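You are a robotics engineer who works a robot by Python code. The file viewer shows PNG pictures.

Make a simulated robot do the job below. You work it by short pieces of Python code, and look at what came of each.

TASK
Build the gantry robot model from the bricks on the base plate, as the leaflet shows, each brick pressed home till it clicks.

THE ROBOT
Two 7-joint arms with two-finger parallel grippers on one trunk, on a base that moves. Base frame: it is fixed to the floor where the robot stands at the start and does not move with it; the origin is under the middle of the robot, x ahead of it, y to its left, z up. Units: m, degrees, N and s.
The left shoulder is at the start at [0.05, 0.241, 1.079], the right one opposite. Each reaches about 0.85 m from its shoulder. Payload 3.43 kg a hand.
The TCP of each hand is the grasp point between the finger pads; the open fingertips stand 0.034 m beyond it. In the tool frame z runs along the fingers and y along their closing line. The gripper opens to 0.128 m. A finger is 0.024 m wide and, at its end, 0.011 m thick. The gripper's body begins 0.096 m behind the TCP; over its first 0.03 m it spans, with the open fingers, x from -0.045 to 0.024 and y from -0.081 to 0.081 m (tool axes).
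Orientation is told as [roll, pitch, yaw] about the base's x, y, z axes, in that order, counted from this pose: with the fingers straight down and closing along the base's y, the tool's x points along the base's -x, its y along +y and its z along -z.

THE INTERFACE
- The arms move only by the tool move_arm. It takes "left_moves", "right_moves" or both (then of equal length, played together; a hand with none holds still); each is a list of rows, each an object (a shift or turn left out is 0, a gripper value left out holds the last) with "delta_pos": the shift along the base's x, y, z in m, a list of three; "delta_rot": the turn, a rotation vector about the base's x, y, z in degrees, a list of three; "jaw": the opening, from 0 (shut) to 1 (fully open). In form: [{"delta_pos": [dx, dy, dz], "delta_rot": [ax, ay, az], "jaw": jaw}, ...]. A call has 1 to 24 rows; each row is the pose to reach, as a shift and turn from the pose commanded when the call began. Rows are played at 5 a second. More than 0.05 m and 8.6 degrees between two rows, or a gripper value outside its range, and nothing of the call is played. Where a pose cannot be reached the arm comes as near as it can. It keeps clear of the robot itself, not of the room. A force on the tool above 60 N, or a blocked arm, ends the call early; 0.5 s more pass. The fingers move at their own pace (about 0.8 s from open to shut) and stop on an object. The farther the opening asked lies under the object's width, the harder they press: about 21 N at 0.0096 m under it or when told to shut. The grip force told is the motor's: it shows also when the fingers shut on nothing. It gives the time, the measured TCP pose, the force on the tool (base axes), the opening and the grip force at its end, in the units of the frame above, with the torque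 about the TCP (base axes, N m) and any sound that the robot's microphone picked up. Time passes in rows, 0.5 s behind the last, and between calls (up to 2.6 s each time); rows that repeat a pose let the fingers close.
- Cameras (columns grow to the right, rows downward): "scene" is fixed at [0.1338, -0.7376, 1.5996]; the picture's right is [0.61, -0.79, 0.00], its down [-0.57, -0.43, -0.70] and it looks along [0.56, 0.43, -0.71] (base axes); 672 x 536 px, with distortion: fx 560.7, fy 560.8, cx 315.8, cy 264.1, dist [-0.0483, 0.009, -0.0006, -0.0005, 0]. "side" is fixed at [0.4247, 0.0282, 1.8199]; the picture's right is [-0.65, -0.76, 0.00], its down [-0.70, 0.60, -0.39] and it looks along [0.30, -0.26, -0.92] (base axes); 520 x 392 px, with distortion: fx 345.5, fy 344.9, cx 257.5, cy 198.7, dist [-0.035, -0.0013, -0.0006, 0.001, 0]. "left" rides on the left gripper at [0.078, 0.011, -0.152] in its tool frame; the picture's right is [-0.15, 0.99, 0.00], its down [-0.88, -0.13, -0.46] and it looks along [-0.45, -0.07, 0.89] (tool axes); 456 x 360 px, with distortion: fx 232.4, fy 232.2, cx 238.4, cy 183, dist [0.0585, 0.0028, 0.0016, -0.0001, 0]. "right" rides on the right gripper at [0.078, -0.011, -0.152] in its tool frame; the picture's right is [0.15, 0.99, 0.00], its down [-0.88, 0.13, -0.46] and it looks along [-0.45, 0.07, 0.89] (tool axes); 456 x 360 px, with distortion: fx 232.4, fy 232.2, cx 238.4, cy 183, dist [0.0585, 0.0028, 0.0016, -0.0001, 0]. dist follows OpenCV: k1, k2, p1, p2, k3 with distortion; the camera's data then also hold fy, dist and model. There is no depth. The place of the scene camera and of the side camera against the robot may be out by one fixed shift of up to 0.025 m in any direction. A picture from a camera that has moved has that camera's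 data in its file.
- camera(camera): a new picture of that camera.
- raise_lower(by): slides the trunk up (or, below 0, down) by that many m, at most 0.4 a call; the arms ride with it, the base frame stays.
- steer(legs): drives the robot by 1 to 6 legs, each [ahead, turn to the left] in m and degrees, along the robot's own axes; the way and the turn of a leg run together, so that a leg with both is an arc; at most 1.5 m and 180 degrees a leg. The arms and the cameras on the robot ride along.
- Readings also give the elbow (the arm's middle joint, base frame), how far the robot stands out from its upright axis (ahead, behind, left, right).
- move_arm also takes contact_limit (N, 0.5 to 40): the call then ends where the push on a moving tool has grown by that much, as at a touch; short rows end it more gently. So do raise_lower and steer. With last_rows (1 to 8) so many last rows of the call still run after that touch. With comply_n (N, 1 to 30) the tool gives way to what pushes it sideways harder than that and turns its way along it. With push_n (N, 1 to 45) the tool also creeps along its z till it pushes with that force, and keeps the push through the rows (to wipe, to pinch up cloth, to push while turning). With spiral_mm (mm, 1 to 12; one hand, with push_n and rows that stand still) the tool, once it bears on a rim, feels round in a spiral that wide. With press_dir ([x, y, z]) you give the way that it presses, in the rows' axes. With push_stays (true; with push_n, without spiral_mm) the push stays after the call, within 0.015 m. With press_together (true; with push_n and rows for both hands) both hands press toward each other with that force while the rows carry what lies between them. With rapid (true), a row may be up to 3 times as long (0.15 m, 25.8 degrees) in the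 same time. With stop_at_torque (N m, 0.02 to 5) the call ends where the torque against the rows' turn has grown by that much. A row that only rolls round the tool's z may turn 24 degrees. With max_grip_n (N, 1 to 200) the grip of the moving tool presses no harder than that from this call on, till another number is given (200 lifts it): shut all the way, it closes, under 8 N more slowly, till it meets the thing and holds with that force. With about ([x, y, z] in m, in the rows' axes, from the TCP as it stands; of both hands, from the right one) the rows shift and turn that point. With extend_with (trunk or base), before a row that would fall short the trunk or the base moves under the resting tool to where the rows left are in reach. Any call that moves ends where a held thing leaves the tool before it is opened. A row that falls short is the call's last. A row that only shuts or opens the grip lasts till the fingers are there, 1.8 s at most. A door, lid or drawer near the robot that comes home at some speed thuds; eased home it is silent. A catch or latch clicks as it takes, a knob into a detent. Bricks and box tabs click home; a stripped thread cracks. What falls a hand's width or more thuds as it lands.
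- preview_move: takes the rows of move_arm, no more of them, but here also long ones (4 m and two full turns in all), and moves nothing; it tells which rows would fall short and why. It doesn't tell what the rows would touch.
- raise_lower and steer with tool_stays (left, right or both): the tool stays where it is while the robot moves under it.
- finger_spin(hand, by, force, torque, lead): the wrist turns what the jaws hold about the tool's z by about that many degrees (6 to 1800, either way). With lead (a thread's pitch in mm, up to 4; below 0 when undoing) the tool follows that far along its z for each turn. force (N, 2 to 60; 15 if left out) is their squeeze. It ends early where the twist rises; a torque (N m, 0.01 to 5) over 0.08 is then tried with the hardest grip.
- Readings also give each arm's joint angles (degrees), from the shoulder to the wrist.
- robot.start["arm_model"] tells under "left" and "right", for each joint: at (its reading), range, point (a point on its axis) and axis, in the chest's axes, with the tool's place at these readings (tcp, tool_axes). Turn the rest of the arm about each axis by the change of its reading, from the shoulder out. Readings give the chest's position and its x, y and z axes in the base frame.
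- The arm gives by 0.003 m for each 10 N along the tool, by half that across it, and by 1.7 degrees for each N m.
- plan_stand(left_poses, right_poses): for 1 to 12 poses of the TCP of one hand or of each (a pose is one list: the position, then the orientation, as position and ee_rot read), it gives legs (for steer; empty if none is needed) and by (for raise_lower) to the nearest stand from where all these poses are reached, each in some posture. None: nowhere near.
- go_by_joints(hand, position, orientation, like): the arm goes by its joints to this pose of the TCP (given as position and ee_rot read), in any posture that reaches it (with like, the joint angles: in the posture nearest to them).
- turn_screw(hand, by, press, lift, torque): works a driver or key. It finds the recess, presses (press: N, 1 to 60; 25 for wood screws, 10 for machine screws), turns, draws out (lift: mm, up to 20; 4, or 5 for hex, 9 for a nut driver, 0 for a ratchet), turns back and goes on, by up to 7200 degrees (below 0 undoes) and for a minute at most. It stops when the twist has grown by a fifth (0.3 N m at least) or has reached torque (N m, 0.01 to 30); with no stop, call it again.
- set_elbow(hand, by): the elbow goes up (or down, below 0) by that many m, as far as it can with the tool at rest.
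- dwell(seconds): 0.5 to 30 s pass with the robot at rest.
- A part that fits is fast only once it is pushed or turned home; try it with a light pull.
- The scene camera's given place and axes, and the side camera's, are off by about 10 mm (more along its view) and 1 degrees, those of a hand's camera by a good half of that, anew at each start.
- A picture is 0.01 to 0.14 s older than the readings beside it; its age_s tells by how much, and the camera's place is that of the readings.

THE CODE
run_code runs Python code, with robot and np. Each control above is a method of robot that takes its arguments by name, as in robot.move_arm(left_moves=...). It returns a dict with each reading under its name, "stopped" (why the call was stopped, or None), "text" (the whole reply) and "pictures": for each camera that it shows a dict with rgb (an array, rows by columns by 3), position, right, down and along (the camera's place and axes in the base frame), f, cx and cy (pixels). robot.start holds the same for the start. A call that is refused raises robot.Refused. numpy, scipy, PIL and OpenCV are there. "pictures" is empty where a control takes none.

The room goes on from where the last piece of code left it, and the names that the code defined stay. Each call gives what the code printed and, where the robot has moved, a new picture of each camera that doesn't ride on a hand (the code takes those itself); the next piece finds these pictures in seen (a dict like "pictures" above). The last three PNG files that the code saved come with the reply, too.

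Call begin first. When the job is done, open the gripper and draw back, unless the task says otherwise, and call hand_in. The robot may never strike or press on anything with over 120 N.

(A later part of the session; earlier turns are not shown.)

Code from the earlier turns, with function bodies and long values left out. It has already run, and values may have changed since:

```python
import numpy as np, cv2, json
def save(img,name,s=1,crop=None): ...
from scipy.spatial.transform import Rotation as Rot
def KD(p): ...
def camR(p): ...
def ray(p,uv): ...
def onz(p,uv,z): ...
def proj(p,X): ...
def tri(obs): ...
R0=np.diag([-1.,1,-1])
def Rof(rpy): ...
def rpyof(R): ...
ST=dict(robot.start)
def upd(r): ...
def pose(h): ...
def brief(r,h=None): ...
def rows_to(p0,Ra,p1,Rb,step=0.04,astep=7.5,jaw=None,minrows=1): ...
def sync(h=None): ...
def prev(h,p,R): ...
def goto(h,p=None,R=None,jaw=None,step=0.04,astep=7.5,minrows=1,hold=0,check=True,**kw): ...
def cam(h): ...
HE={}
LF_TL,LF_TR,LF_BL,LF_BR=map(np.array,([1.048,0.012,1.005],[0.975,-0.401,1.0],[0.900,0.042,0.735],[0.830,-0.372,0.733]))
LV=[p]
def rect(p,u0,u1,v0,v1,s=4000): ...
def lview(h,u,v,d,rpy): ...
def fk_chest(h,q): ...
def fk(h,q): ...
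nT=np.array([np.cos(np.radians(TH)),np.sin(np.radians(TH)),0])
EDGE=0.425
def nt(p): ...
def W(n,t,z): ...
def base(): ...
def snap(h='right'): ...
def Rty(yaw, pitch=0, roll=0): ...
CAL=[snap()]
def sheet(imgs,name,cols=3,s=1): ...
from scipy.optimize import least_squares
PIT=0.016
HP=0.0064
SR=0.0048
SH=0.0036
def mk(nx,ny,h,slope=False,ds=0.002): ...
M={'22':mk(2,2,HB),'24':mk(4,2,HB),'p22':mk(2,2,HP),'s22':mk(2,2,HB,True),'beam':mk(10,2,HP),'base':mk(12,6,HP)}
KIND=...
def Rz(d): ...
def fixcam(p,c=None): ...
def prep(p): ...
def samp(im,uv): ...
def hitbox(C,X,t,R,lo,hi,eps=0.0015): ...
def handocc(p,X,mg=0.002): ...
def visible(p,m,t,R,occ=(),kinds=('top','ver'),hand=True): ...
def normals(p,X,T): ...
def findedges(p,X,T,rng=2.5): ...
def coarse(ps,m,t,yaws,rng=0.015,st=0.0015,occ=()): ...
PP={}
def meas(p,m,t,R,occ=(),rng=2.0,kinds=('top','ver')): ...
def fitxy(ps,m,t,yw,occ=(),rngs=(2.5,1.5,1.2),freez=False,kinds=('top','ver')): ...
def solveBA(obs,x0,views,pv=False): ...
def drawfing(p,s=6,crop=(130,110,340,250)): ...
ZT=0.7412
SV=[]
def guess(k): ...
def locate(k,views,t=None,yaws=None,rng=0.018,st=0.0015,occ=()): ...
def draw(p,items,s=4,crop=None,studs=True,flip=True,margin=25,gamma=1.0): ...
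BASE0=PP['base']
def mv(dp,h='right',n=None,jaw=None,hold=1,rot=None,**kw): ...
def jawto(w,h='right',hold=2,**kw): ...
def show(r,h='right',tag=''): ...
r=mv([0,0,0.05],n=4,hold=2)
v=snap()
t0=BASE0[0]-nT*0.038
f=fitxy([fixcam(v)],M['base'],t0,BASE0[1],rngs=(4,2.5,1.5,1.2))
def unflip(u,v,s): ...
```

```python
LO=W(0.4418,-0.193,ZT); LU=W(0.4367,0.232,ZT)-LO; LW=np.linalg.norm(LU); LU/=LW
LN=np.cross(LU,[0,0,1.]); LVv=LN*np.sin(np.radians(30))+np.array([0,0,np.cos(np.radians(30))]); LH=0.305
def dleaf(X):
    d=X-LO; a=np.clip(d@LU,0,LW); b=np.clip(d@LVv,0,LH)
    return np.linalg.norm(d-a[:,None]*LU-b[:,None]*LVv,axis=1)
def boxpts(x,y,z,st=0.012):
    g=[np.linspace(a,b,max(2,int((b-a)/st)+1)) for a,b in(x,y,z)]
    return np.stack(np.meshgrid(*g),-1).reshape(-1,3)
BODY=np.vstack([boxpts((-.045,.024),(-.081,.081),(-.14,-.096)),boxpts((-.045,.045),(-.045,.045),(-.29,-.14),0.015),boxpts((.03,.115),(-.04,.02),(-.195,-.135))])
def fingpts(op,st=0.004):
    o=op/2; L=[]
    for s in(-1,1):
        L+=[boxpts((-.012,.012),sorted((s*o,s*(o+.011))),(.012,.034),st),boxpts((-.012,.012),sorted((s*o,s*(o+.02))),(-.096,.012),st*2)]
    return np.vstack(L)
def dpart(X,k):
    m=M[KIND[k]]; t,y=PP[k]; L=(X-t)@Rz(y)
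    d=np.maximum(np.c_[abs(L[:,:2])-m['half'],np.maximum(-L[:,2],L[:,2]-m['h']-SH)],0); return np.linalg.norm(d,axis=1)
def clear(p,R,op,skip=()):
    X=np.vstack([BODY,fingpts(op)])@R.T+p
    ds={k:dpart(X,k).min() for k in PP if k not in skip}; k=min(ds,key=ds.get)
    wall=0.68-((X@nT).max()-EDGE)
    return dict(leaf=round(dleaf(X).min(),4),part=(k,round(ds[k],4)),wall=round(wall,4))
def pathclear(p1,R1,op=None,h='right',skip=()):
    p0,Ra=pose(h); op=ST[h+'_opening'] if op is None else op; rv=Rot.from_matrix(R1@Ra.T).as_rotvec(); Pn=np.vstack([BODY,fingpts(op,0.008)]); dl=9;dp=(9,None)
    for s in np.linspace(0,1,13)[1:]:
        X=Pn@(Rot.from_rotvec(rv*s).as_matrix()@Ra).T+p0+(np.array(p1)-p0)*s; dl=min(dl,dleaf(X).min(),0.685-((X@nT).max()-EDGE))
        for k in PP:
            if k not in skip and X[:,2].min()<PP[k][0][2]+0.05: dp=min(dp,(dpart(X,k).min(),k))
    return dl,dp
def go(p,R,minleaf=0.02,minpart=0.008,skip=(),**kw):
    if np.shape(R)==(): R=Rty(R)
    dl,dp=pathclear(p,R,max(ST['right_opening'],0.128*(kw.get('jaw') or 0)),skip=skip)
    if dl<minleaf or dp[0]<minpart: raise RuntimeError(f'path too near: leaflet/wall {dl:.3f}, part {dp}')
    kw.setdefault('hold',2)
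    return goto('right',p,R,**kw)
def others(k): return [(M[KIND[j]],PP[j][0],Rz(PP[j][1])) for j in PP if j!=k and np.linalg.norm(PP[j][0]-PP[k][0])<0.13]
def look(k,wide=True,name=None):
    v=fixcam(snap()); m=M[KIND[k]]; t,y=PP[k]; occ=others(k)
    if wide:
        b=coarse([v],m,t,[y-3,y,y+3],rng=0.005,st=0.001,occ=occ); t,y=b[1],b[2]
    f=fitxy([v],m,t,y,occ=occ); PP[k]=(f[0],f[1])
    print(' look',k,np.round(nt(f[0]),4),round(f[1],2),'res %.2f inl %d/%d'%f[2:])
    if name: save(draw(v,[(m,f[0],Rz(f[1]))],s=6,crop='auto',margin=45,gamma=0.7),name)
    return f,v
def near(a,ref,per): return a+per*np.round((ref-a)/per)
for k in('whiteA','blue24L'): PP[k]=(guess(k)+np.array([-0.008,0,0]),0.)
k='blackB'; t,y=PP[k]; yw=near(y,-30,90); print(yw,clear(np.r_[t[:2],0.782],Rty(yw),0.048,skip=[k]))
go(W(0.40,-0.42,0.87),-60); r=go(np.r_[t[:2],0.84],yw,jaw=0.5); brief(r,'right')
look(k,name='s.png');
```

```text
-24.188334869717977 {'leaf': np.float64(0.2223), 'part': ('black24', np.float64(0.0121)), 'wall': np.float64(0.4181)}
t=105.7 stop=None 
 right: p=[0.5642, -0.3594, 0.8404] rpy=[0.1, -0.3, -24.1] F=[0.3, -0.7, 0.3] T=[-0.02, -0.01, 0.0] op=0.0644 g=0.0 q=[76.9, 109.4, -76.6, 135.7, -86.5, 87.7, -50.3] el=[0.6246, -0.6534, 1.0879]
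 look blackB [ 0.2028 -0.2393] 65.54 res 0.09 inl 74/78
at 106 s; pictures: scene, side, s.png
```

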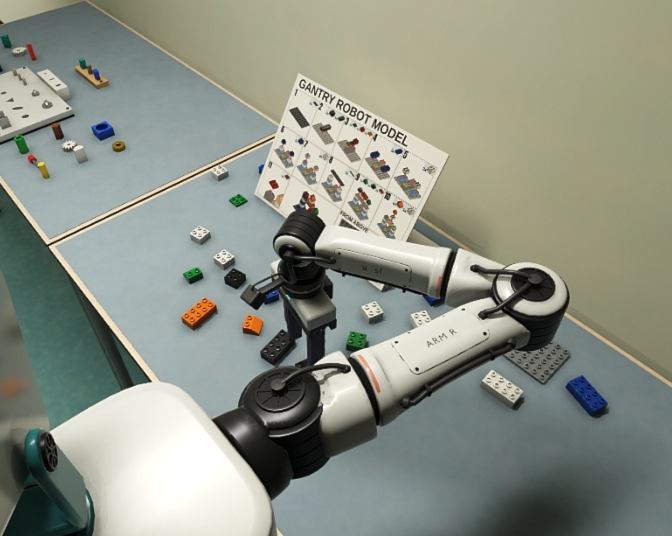

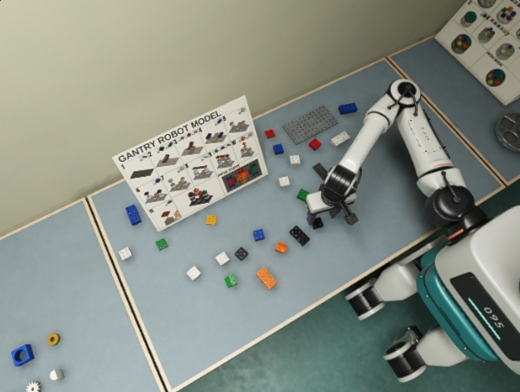

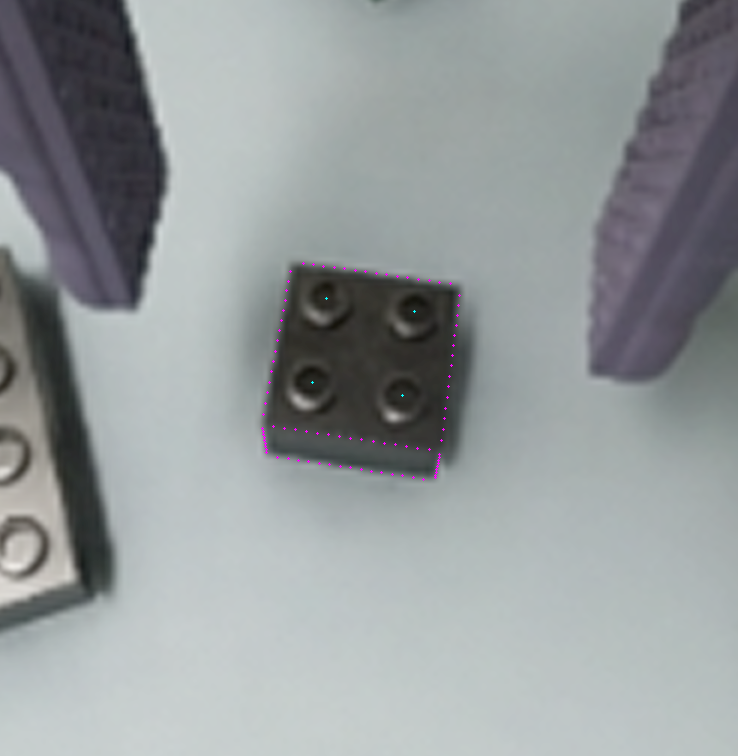

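```python
TIP=0.0345
HELD=None
def fitrigid(p,items,t,R,occ=(),rngs=(2.5,1.5,1.2),prior=(0.05,0.05,1.4,7,7,0.05),axes=None,hand=True,kinds=('top','ver'),about=None):
    # items: (model, t_local, R_local, kinds or None); returns refined t,R. prior weights per mm / degree about 'axes'
    t0=np.array(t,float);Rr=np.array(R); A=np.eye(3) if axes is None else axes; x=np.zeros(6); c=t0 if about is None else about
    def T(x):
        dR=Rot.from_rotvec(A@np.radians(x[3:])).as_matrix(); return c+dR@(t0-c)+A@x[:3]/1000,dR@Rr
    for rg in rngs:
        t,R=T(x); wi=[(m,R@tl+t,R@Rl) for m,tl,Rl,_ in items]; XL=[];E=[];N=[];Wt=[];ID=[]
        for i,(m,tl,Rl,kd) in enumerate(items):
            ok=visible(p,m,wi[i][1],wi[i][2],list(occ)+wi[:i]+wi[i+1:],kd or kinds,hand)
            if ok.sum()<1: continue
            Xl=m['X'][ok]@Rl.T+tl; e,n,w=findedges(p,Xl@R.T+t,m['T'][ok]@Rl.T@R.T,rg)
            XL.append(Xl);E.append(e);N.append(n);Wt.append(w);ID.append(np.full(len(w),i))
        XL,E,N,Wt,ID=np.vstack(XL),np.vstack(E),np.vstack(N),np.concatenate(Wt),np.concatenate(ID)
        def f(x):
            t,R=T(x); r=((proj(p,XL@R.T+t)-E)*N).sum(1)*Wt
            return np.r_[np.sign(r)*0.5*np.sqrt(np.log1p((r/0.5)**2)),x*np.array(prior)]
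        s=least_squares(f,x); x=s.x
    t,R=T(x); r=((proj(p,XL@R.T+t)-E)*N).sum(1); g=Wt>0.5
    sig=np.sqrt(np.diag(np.linalg.inv(s.jac.T@s.jac)))
    return dict(t=t,R=R,x=x,res=float(np.median(abs(r[g]))),inl=int((abs(r[g])<0.7).sum()),n=len(r),sig=sig,pts=(XL,E,N,Wt,ID,r))
def heldworld(v=None):
    pt,Rt=pose('right') if v is None else v['tool']; return Rt@HELD['t']+pt,Rt@HELD['R']
def fitheld(v,name=None,prior=(0.05,0.3,1.4,7,3,1.0),rngs=(2.5,1.5,1.2),store=True,kinds=('top','ver','bot')):
    pt,Rt=v['tool']; t,R=heldworld(v); m=M[KIND[HELD['k']]]
    f=fitrigid(v,[(m,np.zeros(3),np.eye(3),None)],t,R,axes=Rt,prior=prior,rngs=rngs,kinds=kinds)
    tl,Rl=Rt.T@(f['t']-pt),Rt.T@f['R']
    if store: HELD['t'],HELD['R']=tl,Rl
    print(' held mm',np.round(tl*1000,2),'rpy',np.round(Rot.from_matrix(R0@Rl).as_euler('xyz',degrees=True),2),'res %.2f inl %d/%d'%(f['res'],f['inl'],f['n']),'sig',np.round(f['sig'],2))
    if name: save(draw(v,[(m,f['t'],f['R'])],s=8,crop='auto',margin=25,gamma=0.7),name)
    return f
def grab(k,yw,tipz=0.007,op=0.048,off=(0,0),lift=0.05,name='h.png',pitch=0,roll=0,touch=False):
    global HELD
    m=M[KIND[k]]; t,y=PP[k]
    def tgt(zt):
        t,y=PP[k]; R=Rty(near(y,yw,90),pitch,roll); tip=np.r_[(t+Rz(y)@np.r_[off,0])[:2],t[2]+zt]
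        return tip-R[:,2]*TIP,R
    p,R=tgt(tipz); c=clear(p,R,op,skip=[k]); print(' clearance',c)
    if c['leaf']<0.012 or c['part'][1]<0.003: raise RuntimeError('too near')
    p,R=tgt(m['h']+0.012); r=goto('right',p,R,jaw=op/0.128,hold=2,step=0.02)
    look(k,wide=False)
    p,R=tgt(m['h']+0.007); r=goto('right',p,R,hold=1)
    if touch:
        p,R=tgt(0.005); r=goto('right',p,R,hold=1,step=0.004,contact_limit=4)
        if r['stopped']: show(r); raise RuntimeError('touched')
        r=mv([0,0,-0.010],n=10,hold=0,contact_limit=2.5); show(r,tag=' touch')
        if not r['stopped'] or r['right_position'][2]>ZT+TIP+0.003: raise RuntimeError('odd touch')
        r=mv([0,0,tipz],hold=2); zrel=tipz
    else:
        p,R=tgt(tipz); r=goto('right',p,R,hold=2,step=0.004,contact_limit=4); zrel=None
        if r['stopped']: show(r); raise RuntimeError('touched')
    r=jawto(0.0); show(r,tag=' grip')
    pt,Rt=pose('right'); t,y=PP[k]
    Rl=Rt.T@Rz(y); e=Rot.from_matrix(R0@Rl).as_euler('zyx',degrees=True)
    Rl=R0@Rot.from_euler('zyx',[near(0,e[0],90),e[1],0],degrees=True).as_matrix()
    tl=Rt.T@(t-pt); tl[1]=0.0005
    if zrel is not None and pitch==0: tl[2]=TIP+zrel-0.0003
    HELD=dict(k=k,t=tl,R=Rl); old=PP.pop(k); HELD['from']=old
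    r=mv([0,0,lift],n=5,hold=2); show(r,tag=' lift')
    return fitheld(fixcam(snap()),name)
f=grab('blackB',yw)
```

```text
clearance {'leaf': np.float64(0.2194), 'part': ('black24', np.float64(0.0116)), 'wall': np.float64(0.415)}
 look blackB [ 0.2038 -0.2415] 65.79 res 0.13 inl 38/78
 grip p [0.5688, -0.3606, 0.7825] rpy [0.0, -0.2, -24.1] F [-0.1, -1.4, -0.2] T [0.0, 0.0, -0.01] op 0.0307 g 21.5 
 lift p [0.5689, -0.36, 0.8317] rpy [0.0, -0.1, -24.1] F [-0.3, -0.6, 0.0] T [0.01, 0.02, 0.03] op 0.0307 g 21.3 
 held mm [-2.02  0.87 41.3 ] rpy [ 0.2  -0.   89.95] res 0.15 inl 7/48 sig [0.5  1.1  0.71 0.14 0.33 0.94]
at 111 s; pictures: scene, side, h.png
```

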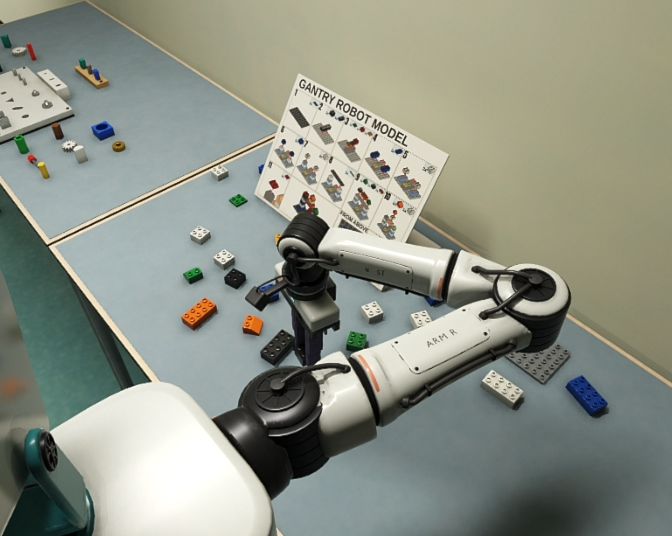

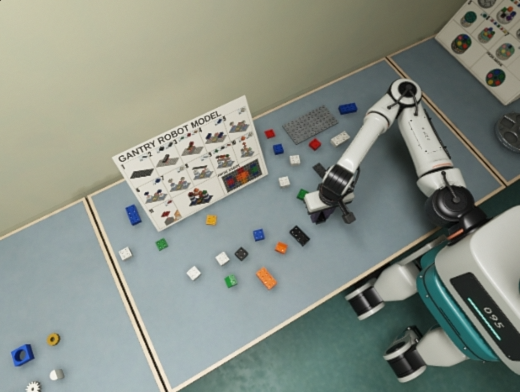

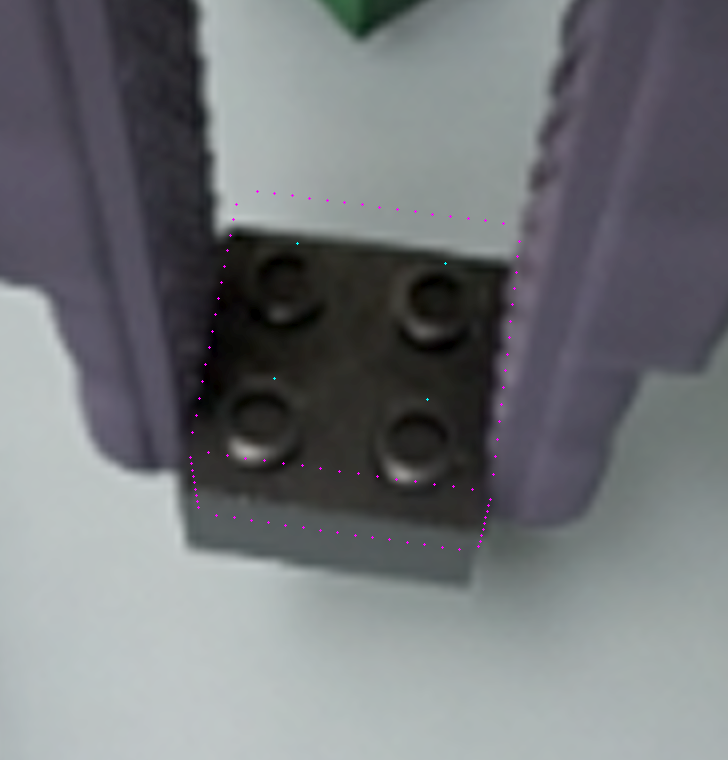

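```python
def coarserigid(p,items,t,R,D,occ=(),kinds=('top','ver','bot'),hand=True):
    wi=[(m,R@tl+t,R@Rl) for m,tl,Rl,_ in items]; X=[];T=[]
    for i,(m,tw,Rw) in enumerate(wi):
        ok=visible(p,m,tw,Rw,list(occ)+wi[:i]+wi[i+1:],items[i][3] or kinds,hand); X.append(m['X'][ok]@Rw.T+tw);T.append(m['T'][ok]@Rw.T)
    X=np.vstack(X);T=np.vstack(T); uv,d,n=normals(p,X,T)
    J=np.stack([(proj(p,X+e*0.001)-uv)/0.001 for e in np.eye(3)],-1)
    U=uv[None]+np.einsum('nij,dj->dni',J,D); im=prep(p)
    gr=np.linalg.norm(samp(im,U+n*0.8)-samp(im,U-n*0.8),axis=2); s=np.sqrt(np.minimum(gr,80)).mean(1)
    return t+D[s.argmax()],s
_fitheld=fitheld
def fitheld(v,name=None,wide=0.007,**kw):
    if wide:
        pt,Rt=v['tool']; t,R=heldworld(v); D=np.arange(-wide,wide+1e-9,0.0004)[:,None]*Rt[:,0]
        t2,s=coarserigid(v,[(M[KIND[HELD['k']]],np.zeros(3),np.eye(3),None)],t,R,D); HELD['t']=Rt.T@(t2-pt)
    return _fitheld(v,name,**kw)
_look=look
def look(k,wide=True,name=None): return _look(k,True,name)
f=fitheld(fixcam(snap()),'h.png')
```

```text
held mm [ 2.45  1.41 41.34] rpy [ 0.2  -0.   89.76] res 0.08 inl 63/64 sig [0.29 0.27 0.63 0.14 0.31 0.71]
at 111 s; pictures: h.png
```

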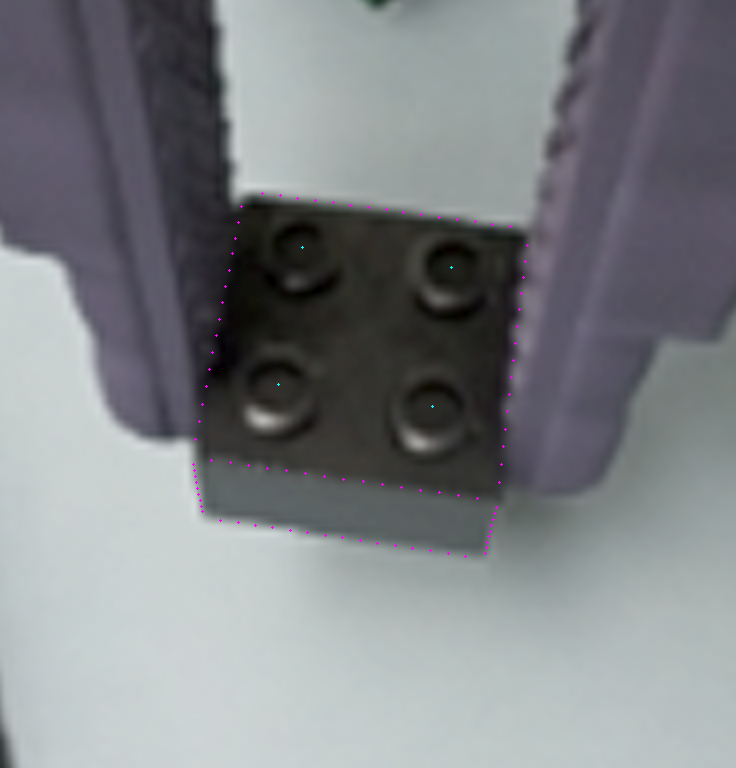

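```python
YOFF=0.0014
PLACED=[]   # (key, t_local, yaw_local)
def sitems(): return [(M['base'],np.zeros(3),np.eye(3),None)]+[(M[KIND[k]],t,Rz(y),None) for k,t,y in PLACED]
def setbase(t,R):
    y=Rot.from_matrix(R).as_euler('zyx',degrees=True)[0]; t=np.r_[t[:2],ZT]; PP['base']=(t,y)
    for k,tl,yl in PLACED: PP[k]=(t+Rz(y)@tl,y+yl)
def fitstruct(v,wide=0.004,prior=(0.05,0.05,1.4,7,7,0.05),items=None):
    items=items or sitems(); t,y=PP['base']; R=Rz(y); occ=[]
    if HELD: occ=[(M[KIND[HELD['k']]],*heldworld(v))]
    if wide:
        g=np.arange(-wide,wide+1e-9,0.0005); t,s=coarserigid(v,items,t,R,np.array([(a,b,0) for a in g for b in g]),occ,kinds=('top','ver'))
    f=fitrigid(v,items,t,R,occ,prior=prior,rngs=(2.0,1.5,1.2)); setbase(f['t'],f['R'])
    print(' struct',np.round(nt(f['t']),4),'yaw %.2f'%PP['base'][1],'dz %.2f tilt %.2f %.2f'%tuple(f['x'][2:5]),'res %.2f inl %d/%d'%(f['res'],f['inl'],f['n']),'sig',np.round(f['sig'],2))
    return f
def TG(X,Y,z,yaw=0): return (np.array([X*PIT,Y*PIT,HP+z]),yaw)
def relerr(tg,name=None,wide=0.004,hw=0.002):
    v=fixcam(snap()); fh=fitheld(v,wide=hw); fs=fitstruct(v,wide)
    tl=fs['R'].T@(fh['t']-fs['t']); Rl=fs['R'].T@fh['R']; e=Rot.from_matrix(Rz(tg[1]).T@Rl).as_euler('zyx',degrees=True)
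    m=M[KIND[HELD['k']]]; per=360 if m['slope'] else(90 if m['nx']==m['ny'] else 180); ey=near(e[0],0,per)
    Rgoal=Rz(tg[1]+e[0]-ey); rv=Rot.from_matrix(Rl@Rgoal.T).as_rotvec(degrees=True)
    err=tl-tg[0]; print(' => err mm',np.round(err*1000,2),'rot',np.round(rv,2))
    if name:
        its=[(m,fh['t'],fh['R'])]+[(a,fs['R']@b+fs['t'],fs['R']@c) for a,b,c,_ in sitems()]
        save(draw(v,its,s=5,crop=(110,50,360,260),gamma=0.75),name)
    return err,rv,fs,fh,v
def correct(err,rv,fs,fh,v,want,tilt=True,**kw):
    dp=fs['R']@(np.array(want)-err); rot=-fs['R']@(rv*np.array([tilt,tilt,1]))
    arm=fh['t']-v['tool'][0]; dp=dp-(Rot.from_rotvec(rot,degrees=True).apply(arm)-arm)
    return mv(dp,n=max(2,int(np.ceil(np.linalg.norm(dp)/0.004))),rot=rot,hold=2,**kw)
def toolfor(tg,gap,yw):
    t,y=PP['base']; best=None; m=M[KIND[HELD['k']]]; per=360 if m['slope'] else(90 if m['nx']==m['ny'] else 180)
    for a in range(0,360,per):
        Rt=Rz(y+tg[1]+a)@HELD['R'].T; d=abs(near(rpyof(Rt)[2],yw,360)-yw)
        if best is None or d<best[0]: best=(d,Rt)
    Rt=best[1]; return t+Rz(y)@tg[0]+np.array([0,0,gap])-Rt@HELD['t'],Rt
tg=TG(0,2,0)
go(W(0.38,-0.40,0.87),-15)
p,R=toolfor(tg,0.03,-10); r=go(p,R); brief(r,'right')
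E=relerr(tg); r=correct(*E,[0,0,0.012]); E=relerr(tg,'s.png')
```

```text
t=115.2 stop=None 
 right: p=[0.9011, -0.6283, 0.8193] rpy=[-0.4, -0.2, -9.9] F=[0.1, 0.1, 0.6] T=[-0.04, 0.01, 0.02] op=0.0307 g=20.7 q=[87.8, 115.7, -92.8, 52.2, -86.7, 86.7, -155.1] el=[0.6077, -0.6841, 1.0709]
 held mm [ 3.71  2.23 41.74] rpy [ 0.1 -0.  90. ] res 0.26 inl 64/78 sig [0.33 0.22 0.65 0.14 0.32 0.68]
 struct [ 0.5434 -0.4388] yaw -99.99 dz 1.02 tilt -0.01 -0.01 res 0.09 inl 174/227 sig [0.09 0.18 0.31 0.14 0.14 0.08]
 => err mm [-0.29  2.81 28.91] rot [ 0.09 -0.39  0.09]
 held mm [ 3.56  1.7  42.07] rpy [-0.01  0.01 90.37] res 0.25 inl 70/79 sig [0.32 0.21 0.65 0.14 0.32 0.67]
 struct [ 0.5409 -0.4392] yaw -99.92 dz 0.46 tilt 0.01 0.00 res 0.20 inl 80/226 sig [0.2  0.18 0.31 0.14 0.14 0.16]
 => err mm [-0.    2.14 11.48] rot [0.11 0.38 0.49]
at 117 s; pictures: scene, side, s.png
```

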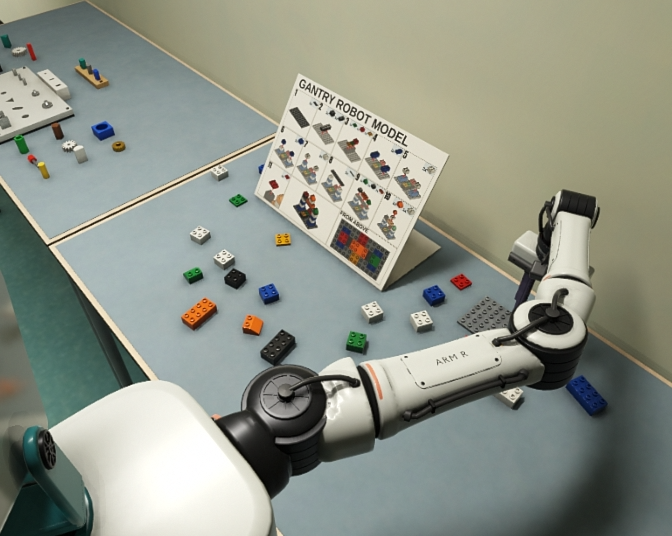

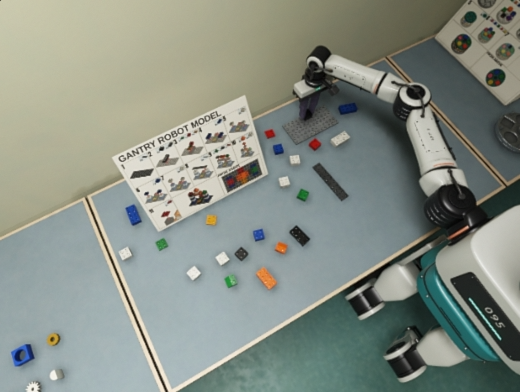

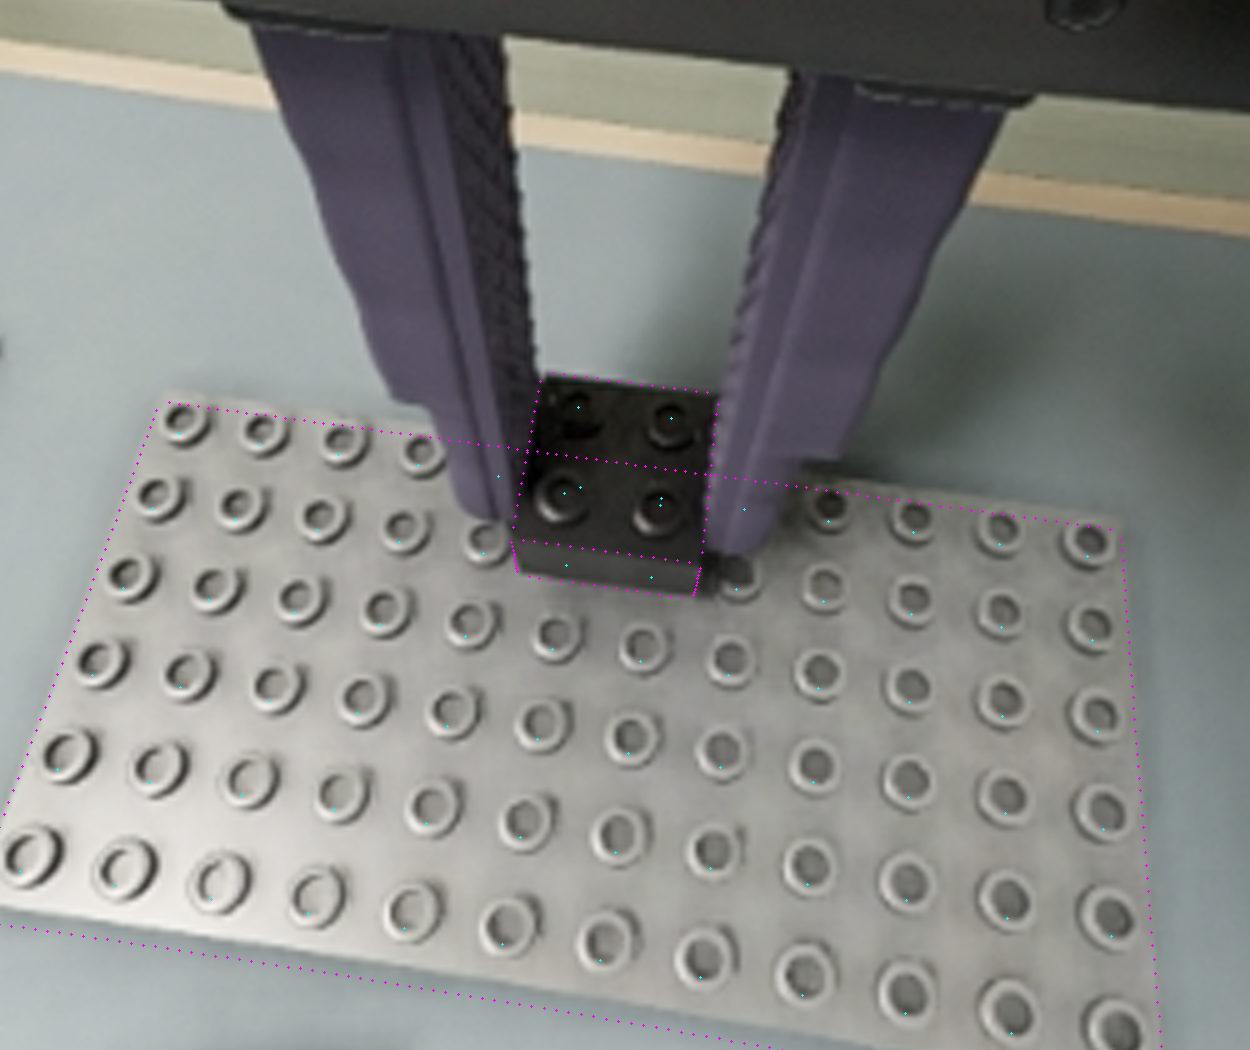

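```python
hs=[]
for q in CAL+SV:
    pt,Rt=q['tool']; hs.append(np.r_[Rt.T@(q['position']-pt)*1000,Rot.from_matrix(Rt.T@camR(q)@HE['right'][1].T).as_rotvec(degrees=True)])
hs=np.array(hs); print(np.round(hs,2))
tiles=[]
for q,t0 in((SV[2],BASE0),(SV[1],BASE0),(SV[3],BASE0)):
    v=fixcam(q); f=fitrigid(v,[(M['base'],np.zeros(3),np.eye(3),None)],fitxy([v],M['base'],*t0)[0],Rz(t0[1])); print(f['x'],f['res'],f['inl'],f['n'])
    g=np.arange(-0.008,0.00801,0.00005); U,V=np.meshgrid(g,g)
    for side in(-1,1):
        acc=[]
        for s_ in M['base']['studs']:
            X0=f['R']@np.r_[s_,HP+SH]+f['t']
            if s_[0]*side<0.02 or abs(s_[1])>0.03 or handocc(v,X0[None],0.008)[0]: continue
            X=np.stack([U+s_[0],V+s_[1],U*0+HP+SH],-1).reshape(-1,3)@f['R'].T+f['t']
            acc.append(samp(v['rgb'].astype(np.float32),proj(v,X)).reshape(len(g),len(g),3))
        if not acc: continue
        a=np.mean(acc,0); a=np.clip((a-a.min())/(a.max()-a.min())*255,0,255).astype(np.uint8).copy()
        for rr in(0.0029,0.0048): cv2.circle(a,(160,160),int(rr/0.00005),(255,0,255),1)
        tiles.append(a)
sheet(tiles,'s.png',3)
```

```text
[[  77.66  -12.31 -150.85    0.11   -0.09    0.12]
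 [  75.38  -13.62 -153.3     0.09    0.05    0.17]
 [  78.77  -13.37 -151.95    0.14   -0.01    0.06]
 [  76.7   -10.12 -152.64    0.18   -0.05    0.09]
 [  78.14  -13.44 -151.63    0.1    -0.14    0.02]
 [  77.66  -12.36 -151.65    0.18    0.03    0.19]
 [  77.45  -12.31 -152.66    0.16    0.      0.18]
 [  77.57  -10.94 -152.67    0.1    -0.01    0.06]
 [  76.7   -12.42 -153.9     0.11   -0.14    0.12]
 [  77.57  -11.4  -152.98    0.31    0.04    0.1 ]
 [  78.25  -12.08 -152.42    0.24    0.03    0.03]
 [  77.02  -13.01 -151.7     0.22   -0.07   -0.05]
 [  76.36  -12.09 -153.97    0.18    0.06    0.18]
 [  76.57  -12.27 -151.85    0.23    0.06    0.06]
 [  76.6   -11.32 -154.18    0.19    0.04   -0.04]]
[ 0.8561 -0.2288 -0.4268 -0.0067 -0.0142 -0.0502] 0.23128284460306997 85 263
[ 0.1177  0.0267 -0.2626  0.0105  0.0112  0.0065] 0.09361749295922339 155 231
[ 0.1285  0.2622 -0.2817  0.0232  0.0377 -0.0189] 0.1687517568311756 119 169
at 117 s; pictures: s.png
```

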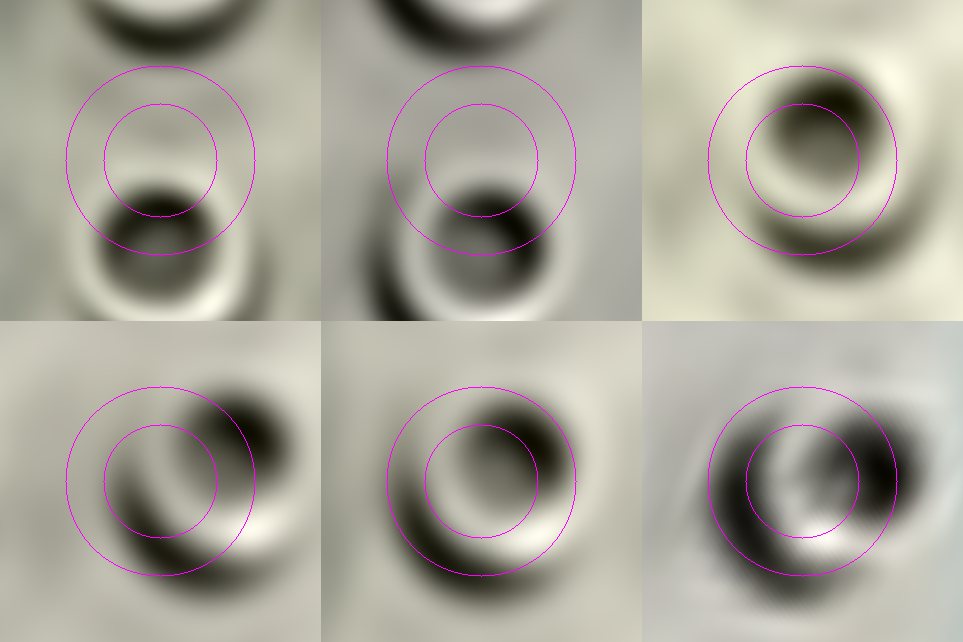

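```python
ims=[]
for q in(SV[1],SV[3]):
    v=fixcam(q); f=fitrigid(v,[(M['base'],np.zeros(3),np.eye(3),None)],fitxy([v],M['base'],*BASE0)[0],Rz(BASE0[1])); print(nt(f['t']),f['t'][2])
    ims.append(draw(v,[(M['base'],f['t'],f['R'])],s=7,crop='auto',margin=8))
save(ims[0],'a.png');save(ims[1],'b.png')
```

```text
[ 0.5829 -0.4402] 0.7409373925877392
[ 0.5813 -0.4388] 0.7409183279733436
at 117 s; pictures: a.png, b.png
```

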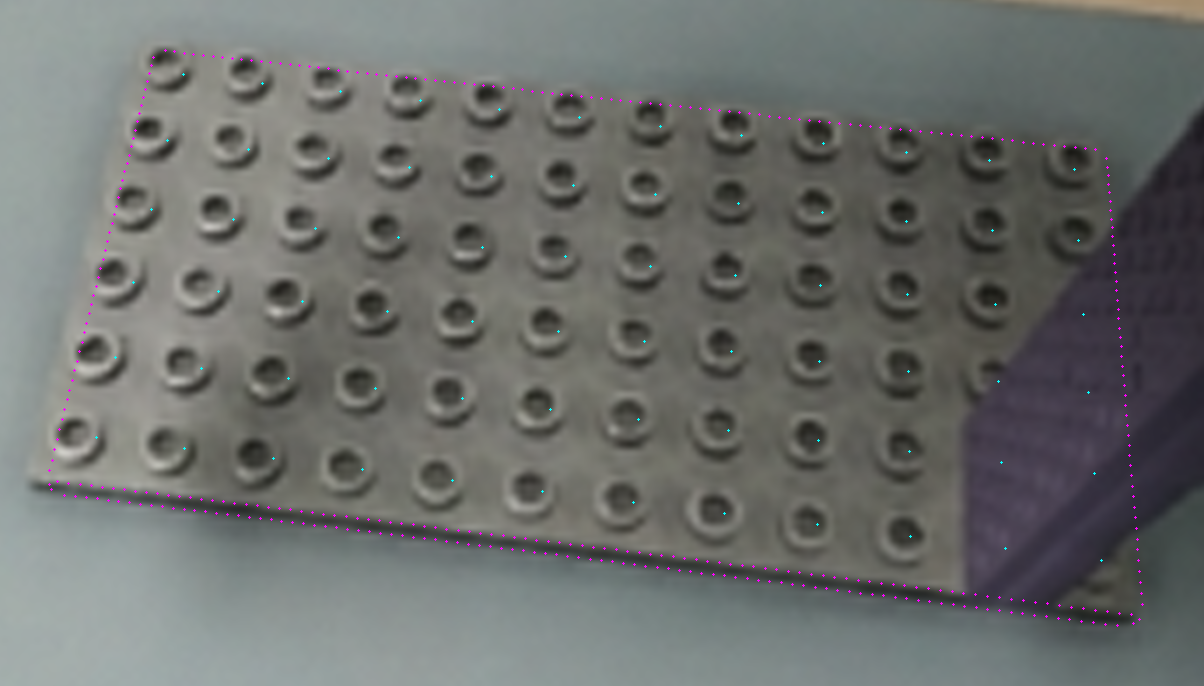

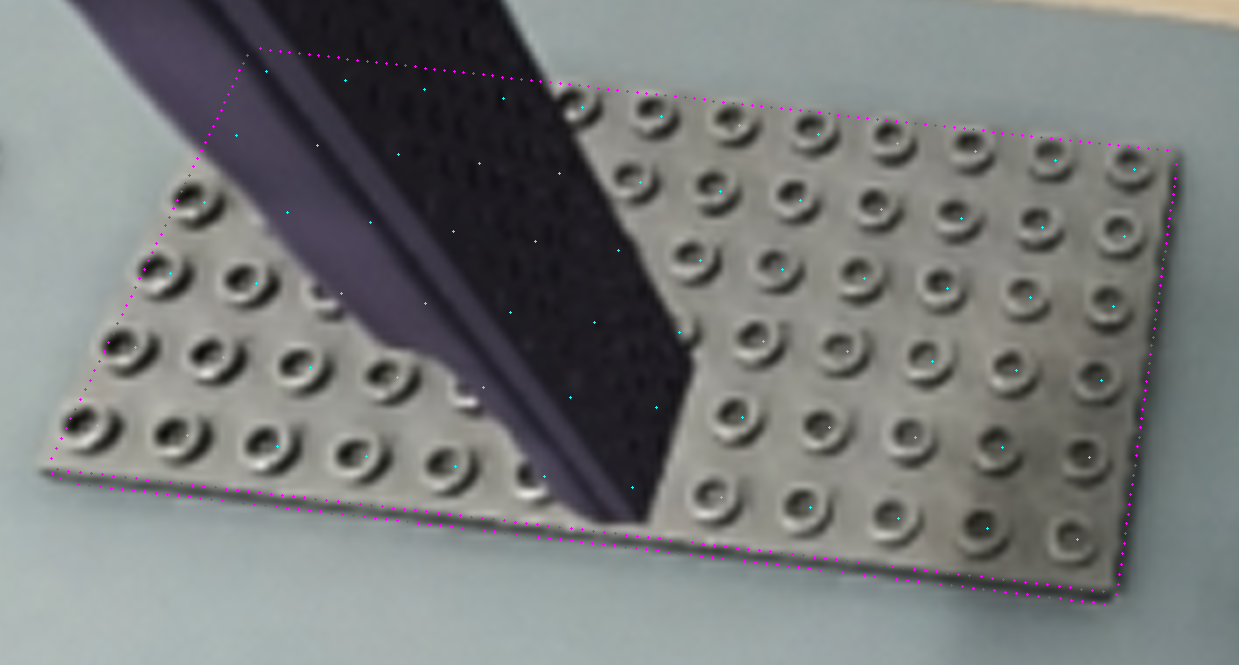

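```python
HEp=np.array([0.0775,-0.0120,-0.1525]); HER=Rot.from_rotvec(np.mean(hs[:,3:],0),degrees=True).as_matrix()@HE['right'][1]
def toolfromcam(p):
    Rt=camR(p)@HER.T; return np.array(p['position'])-Rt@HEp,Rt
def snap(h='right'):
    p=dict(cam(h)); p['read']=pose(h); p['tool']=toolfromcam(p); p['op']=ST[h+'_opening']; p['q']=list(ST[h+'_joint angles']); p['h']=h
    return p
RI=0.0029; SH=0.0034
def addstuds(m,n=10):
    keep=m['K']!='stud'
    for a in 'XTABK': m[a]=m[a][keep]
    an=np.arange(n)*2*np.pi/n+0.15; c=np.c_[np.cos(an),np.sin(an),0*an]; tg=np.c_[-np.sin(an),np.cos(an),0*an]
    X=np.vstack([np.r_[s,m['h']+SH]+RI*c for s in m['studs']]); N=len(X); up=np.tile([0,0,1.],(N,1))
    m['X']=np.vstack([m['X'],X]); m['T']=np.vstack([m['T'],np.tile(tg,(len(m['studs']),1))]); m['A']=np.vstack([m['A'],up]); m['B']=np.vstack([m['B'],up])
    m['K']=np.r_[m['K'].astype('U4'),['stud']*N]
for m in M.values(): addstuds(m)
def visible(p,m,t,R,occ=(),kinds=('top','ver'),hand=True):
    X=m['X']@R.T+t; C=np.array(p['position']); v=C-X; v/=np.linalg.norm(v,axis=1,keepdims=True)
    a=((m['A']@R.T)*v).sum(1); b=((m['B']@R.T)*v).sum(1)
    ok=((a>0.02)|(b>0.02))&np.isin(m['K'],kinds)
    thin=((a>0)&(a<0.16)&(b>a))|((b>0)&(b<0.16)&(a>b)); ok&=~thin
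    uv=proj(p,X); H,Wd=p['rgb'].shape[:2]
    ok&=(uv[:,0]>4)&(uv[:,0]<Wd-5)&(uv[:,1]>4)&(uv[:,1]<H-5)&((X-C)@np.array(p['along'])>0.05)
    if hand: ok&=~handocc(p,X)
    st=m['K']=='stud'
    for mo,to,Ro in occ:
        hb=hitbox(C,X,to,Ro,np.r_[-mo['half']-0.001,0.0002],np.r_[mo['half']+0.001,mo['h']+0.001],eps=0.004)
        L=(X-to)@Ro; ins=(abs(L[:,0])<mo['half'][0]+0.0006)&(abs(L[:,1])<mo['half'][1]+0.0006)&(L[:,2]>0.001)&(L[:,2]<mo['h']-0.001)
        ok&=~(hb|ins)
    i=np.where(ok&~st)[0]
    if len(i):
        for s in m['studs']:
            if abs(s[0])<m['half'][0]-0.012 and abs(s[1])<m['half'][1]-0.012: continue
            ok[i[hitbox(C,X[i],t,R,np.r_[s-SR,m['h']+0.0003],np.r_[s+SR,m['h']+SH+0.0006],eps=0.0005)]]=False
    return ok
def findedges(p,X,T,rng=2.5,pol=None):
    im=prep(p); uv,d,n=normals(p,X,T); s=np.arange(-rng-0.5,rng+0.51,0.25)
    tl=np.full(len(X),0.8) if pol is None else np.where(pol,0.35,0.8)
    pts=uv[:,None,None]+n[:,None,None]*s[None,:,None,None]+(d*tl[:,None])[:,None,None]*np.array([-1,0,1.])[None,None,:,None]
    v=samp(im,pts).mean(2); dv=v[:,4:]-v[:,:-4]; g=np.linalg.norm(dv,axis=2); s2=s[2:-2]
    if pol is not None: g=np.where(pol[:,None],np.maximum(dv.sum(2)/np.sqrt(3),0),g)   # n points outward on a stud rim
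    w=g*np.exp(-0.5*(s2/rng)**2); loc=np.zeros_like(g,bool); loc[:,1:-1]=(g[:,1:-1]>=g[:,:-2])&(g[:,1:-1]>=g[:,2:])
    w=np.where(loc,w,0); i=w.argmax(1); k=np.arange(len(X)); ok=w[k,i]>0; i=np.clip(i,1,len(s2)-2)
    a,b,c=g[k,i-1],g[k,i],g[k,i+1]; off=s2[i]+0.25*np.clip(0.5*(a-c)/(a-2*b+c-1e-9),-1,1)
    wt=np.clip((b-3)/20,0,1)*ok
    return uv+n*off[:,None],n,wt
def gather(p,items,t,R,occ,kinds,hand=True):
    wi=[(m,R@tl+t,R@Rl) for m,tl,Rl,_ in items]; XL=[];TL=[];K=[];ID=[]
    for i,(m,tl,Rl,kd) in enumerate(items):
        ok=visible(p,m,wi[i][1],wi[i][2],list(occ)+wi[:i]+wi[i+1:],kd or kinds,hand)
        XL.append(m['X'][ok]@Rl.T+tl);TL.append(m['T'][ok]@Rl.T);K.append(m['K'][ok]);ID.append(np.full(ok.sum(),i))
    return np.vstack(XL),np.vstack(TL),np.concatenate(K),np.concatenate(ID)
def coarserigid(p,items,t,R,D,occ=(),kinds=('top','ver','bot','stud'),hand=True):
    XL,TL,K,ID=gather(p,items,t,R,occ,kinds,hand); X=XL@R.T+t; uv,d,n=normals(p,X,TL@R.T)
    J=np.stack([(proj(p,X+e*0.001)-uv)/0.001 for e in np.eye(3)],-1)
    U=uv[None]+np.einsum('nij,dj->dni',J,D); im=prep(p); dv=samp(im,U+n*0.8)-samp(im,U-n*0.8)
    gr=np.where((K=='stud')[None],dv.sum(2)/np.sqrt(3),np.linalg.norm(dv,axis=2)); s=(np.sign(gr)*np.sqrt(np.minimum(abs(gr),80))).mean(1)
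    return t+D[s.argmax()],s
def fitrigid(p,items,t,R,occ=(),rngs=(2.0,1.5,1.2),prior=(0.05,0.05,1.4,7,7,0.05),axes=None,hand=True,kinds=('top','ver','stud'),about=None,wstud=0.5,tprior=None):
    t0=np.array(t,float);Rr=np.array(R); A=np.eye(3) if axes is None else axes; x=np.zeros(6); c=t0 if about is None else about
    xp=np.zeros(6) if tprior is None else np.r_[A.T@(tprior-t0)*1000,0,0,0]
    def T(x):
        dR=Rot.from_rotvec(A@np.radians(x[3:])).as_matrix(); return c+dR@(t0-c)+A@x[:3]/1000,dR@Rr
    for rg in rngs:
        t,R=T(x); XL,TL,K,ID=gather(p,items,t,R,occ,kinds,hand); st=K=='stud'
        E,N,Wt=findedges(p,XL@R.T+t,TL@R.T,rg,st); Wk=np.where(st,wstud,1)
        def f(x):
            t,R=T(x); r=((proj(p,XL@R.T+t)-E)*N).sum(1)
            return np.r_[np.sign(r)*0.5*np.sqrt(np.log1p((r/0.5)**2))*Wt*Wk,(x-xp)*np.array(prior)]
        s=least_squares(f,x); x=s.x
    t,R=T(x); r=((proj(p,XL@R.T+t)-E)*N).sum(1); g=Wt>0.3
    sig=np.sqrt(np.diag(np.linalg.inv(s.jac.T@s.jac)))
    return dict(t=t,R=R,x=x-xp,res=float(np.median(abs(r[g]))),inl=int((abs(r[g])<0.7).sum()),n=len(r),sig=sig,pts=(XL,E,N,Wt,ID,r,K))
def grid3(a,sa,b,sb,ax=None):
    g=np.arange(-a,a+1e-9,sa); gz=np.arange(-b,b+1e-9,sb) if b else [0]
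    return np.array([(x,y,z) for x in g for y in g for z in gz])
it=[(M['base'],np.zeros(3),np.eye(3),None)]
tiles=[]
for q,t0 in[(s_,BASE0) for s_ in SV]+[(None,PP['base']),(v0:=E[4],PP['base'])][1:]:
    v=fixcam(q) if q is not E[4] else q; R=Rz(t0[1]); occ=[] if q is not E[4] else [(M['22'],*heldworld(v))]
    t,s=coarserigid(v,it,t0[0],R,grid3(0.005,0.001,0.006,0.002),occ,kinds=('stud',))
    for kinds in(('stud',),('top','ver'),('top','ver','stud')):
        f=fitrigid(v,it,t,R,occ,prior=(.01,.01,.1,3,3,.01),kinds=kinds); 
        if kinds==('stud',): t=f['t']; R=f['R']; rr=f['pts'][5][f['pts'][3]>0.3]; print('mean radial res px',np.median(rr))
        print(kinds,nt(f['t']),round(f['t'][2],4),np.round(Rot.from_matrix(f['R']).as_euler('zyx',degrees=True),2),'%.2f %d/%d'%(f['res'],f['inl'],f['n']),np.round(f['sig'],2))
save(draw(v,[(M['base'],f['t'],f['R'])],s=6,crop='auto',margin=8),'a.png')
```

```text
mean radial res px 0.3120301183595613
('stud',) [ 0.5817 -0.4395] 0.7445 [79.98  0.01  0.  ] 0.31 152/178 [1.85 0.95 2.45 0.33 0.33 0.71]
('top', 'ver') [ 0.5807 -0.4397] 0.7445 [80.2   0.01  0.  ] 0.07 73/88 [7.03 0.93 9.98 0.33 0.33 0.4 ]
('top', 'ver', 'stud') [ 0.5806 -0.4395] 0.7448 [80.21 -0.03  0.01] 0.20 189/266 [1.48 0.69 2.13 0.33 0.33 0.38]
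mean radial res px 0.19830174461710393
('stud',) [ 0.5808 -0.4377] 0.7476 [80.18 -0.05 -0.01] 0.20 616/643 [0.47 0.2  0.82 0.29 0.3  0.21]
('top', 'ver') [ 0.5828 -0.4365] 0.7409 [80.21  0.02  0.  ] 0.11 157/233 [0.49 0.48 0.93 0.31 0.3  0.2 ]
('top', 'ver', 'stud') [ 0.5805 -0.4378] 0.7478 [80.21 -0.18 -0.04] 0.18 730/875 [0.34 0.18 0.68 0.28 0.29 0.17]
mean radial res px 0.0978618311283116
('stud',) [ 0.581  -0.4386] 0.7421 [80.15 -0.07 -0.06] 0.12 700/702 [0.24 0.13 0.48 0.27 0.29 0.15]
('top', 'ver') [ 0.5812 -0.4387] 0.7407 [80.21 -0.16 -0.07] 0.10 213/266 [0.19 0.28 0.52 0.32 0.28 0.13]
('top', 'ver', 'stud') [ 0.581  -0.4386] 0.7417 [80.19 -0.18 -0.07] 0.13 898/967 [0.17 0.12 0.38 0.24 0.26 0.1 ]
mean radial res px 0.2270513651943201
('stud',) [ 0.5806 -0.4379] 0.7443 [80.22 -0.02 -0.04] 0.23 378/409 [0.63 0.34 1.04 0.3  0.31 0.26]
('top', 'ver') [ 0.5826 -0.4402] 0.7375 [80.22  0.01 -0.04] 0.11 130/169 [0.59 0.77 1.02 0.31 0.3  0.19]
('top', 'ver', 'stud') [ 0.5801 -0.4381] 0.7448 [80.21 -0.05 -0.13] 0.18 481/567 [0.44 0.31 0.86 0.28 0.3  0.16]
mean radial res px 0.0044607066044175525
('stud',) [ 0.5434 -0.4392] 0.7434 [-99.87  -0.07  -0.02] 0.10 614/627 [0.13 0.11 0.35 0.25 0.3  0.1 ]
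('top', 'ver') [ 0.5436 -0.4392] 0.742 [-99.88  -0.1   -0.04] 0.12 109/129 [0.36 0.25 0.38 0.32 0.31 0.23]
('top', 'ver', 'stud') [ 0.5436 -0.4393] 0.7426 [-99.89  -0.11  -0.14] 0.17 797/852 [0.07 0.11 0.25 0.19 0.27 0.06]
at 117 s; pictures: a.png
```

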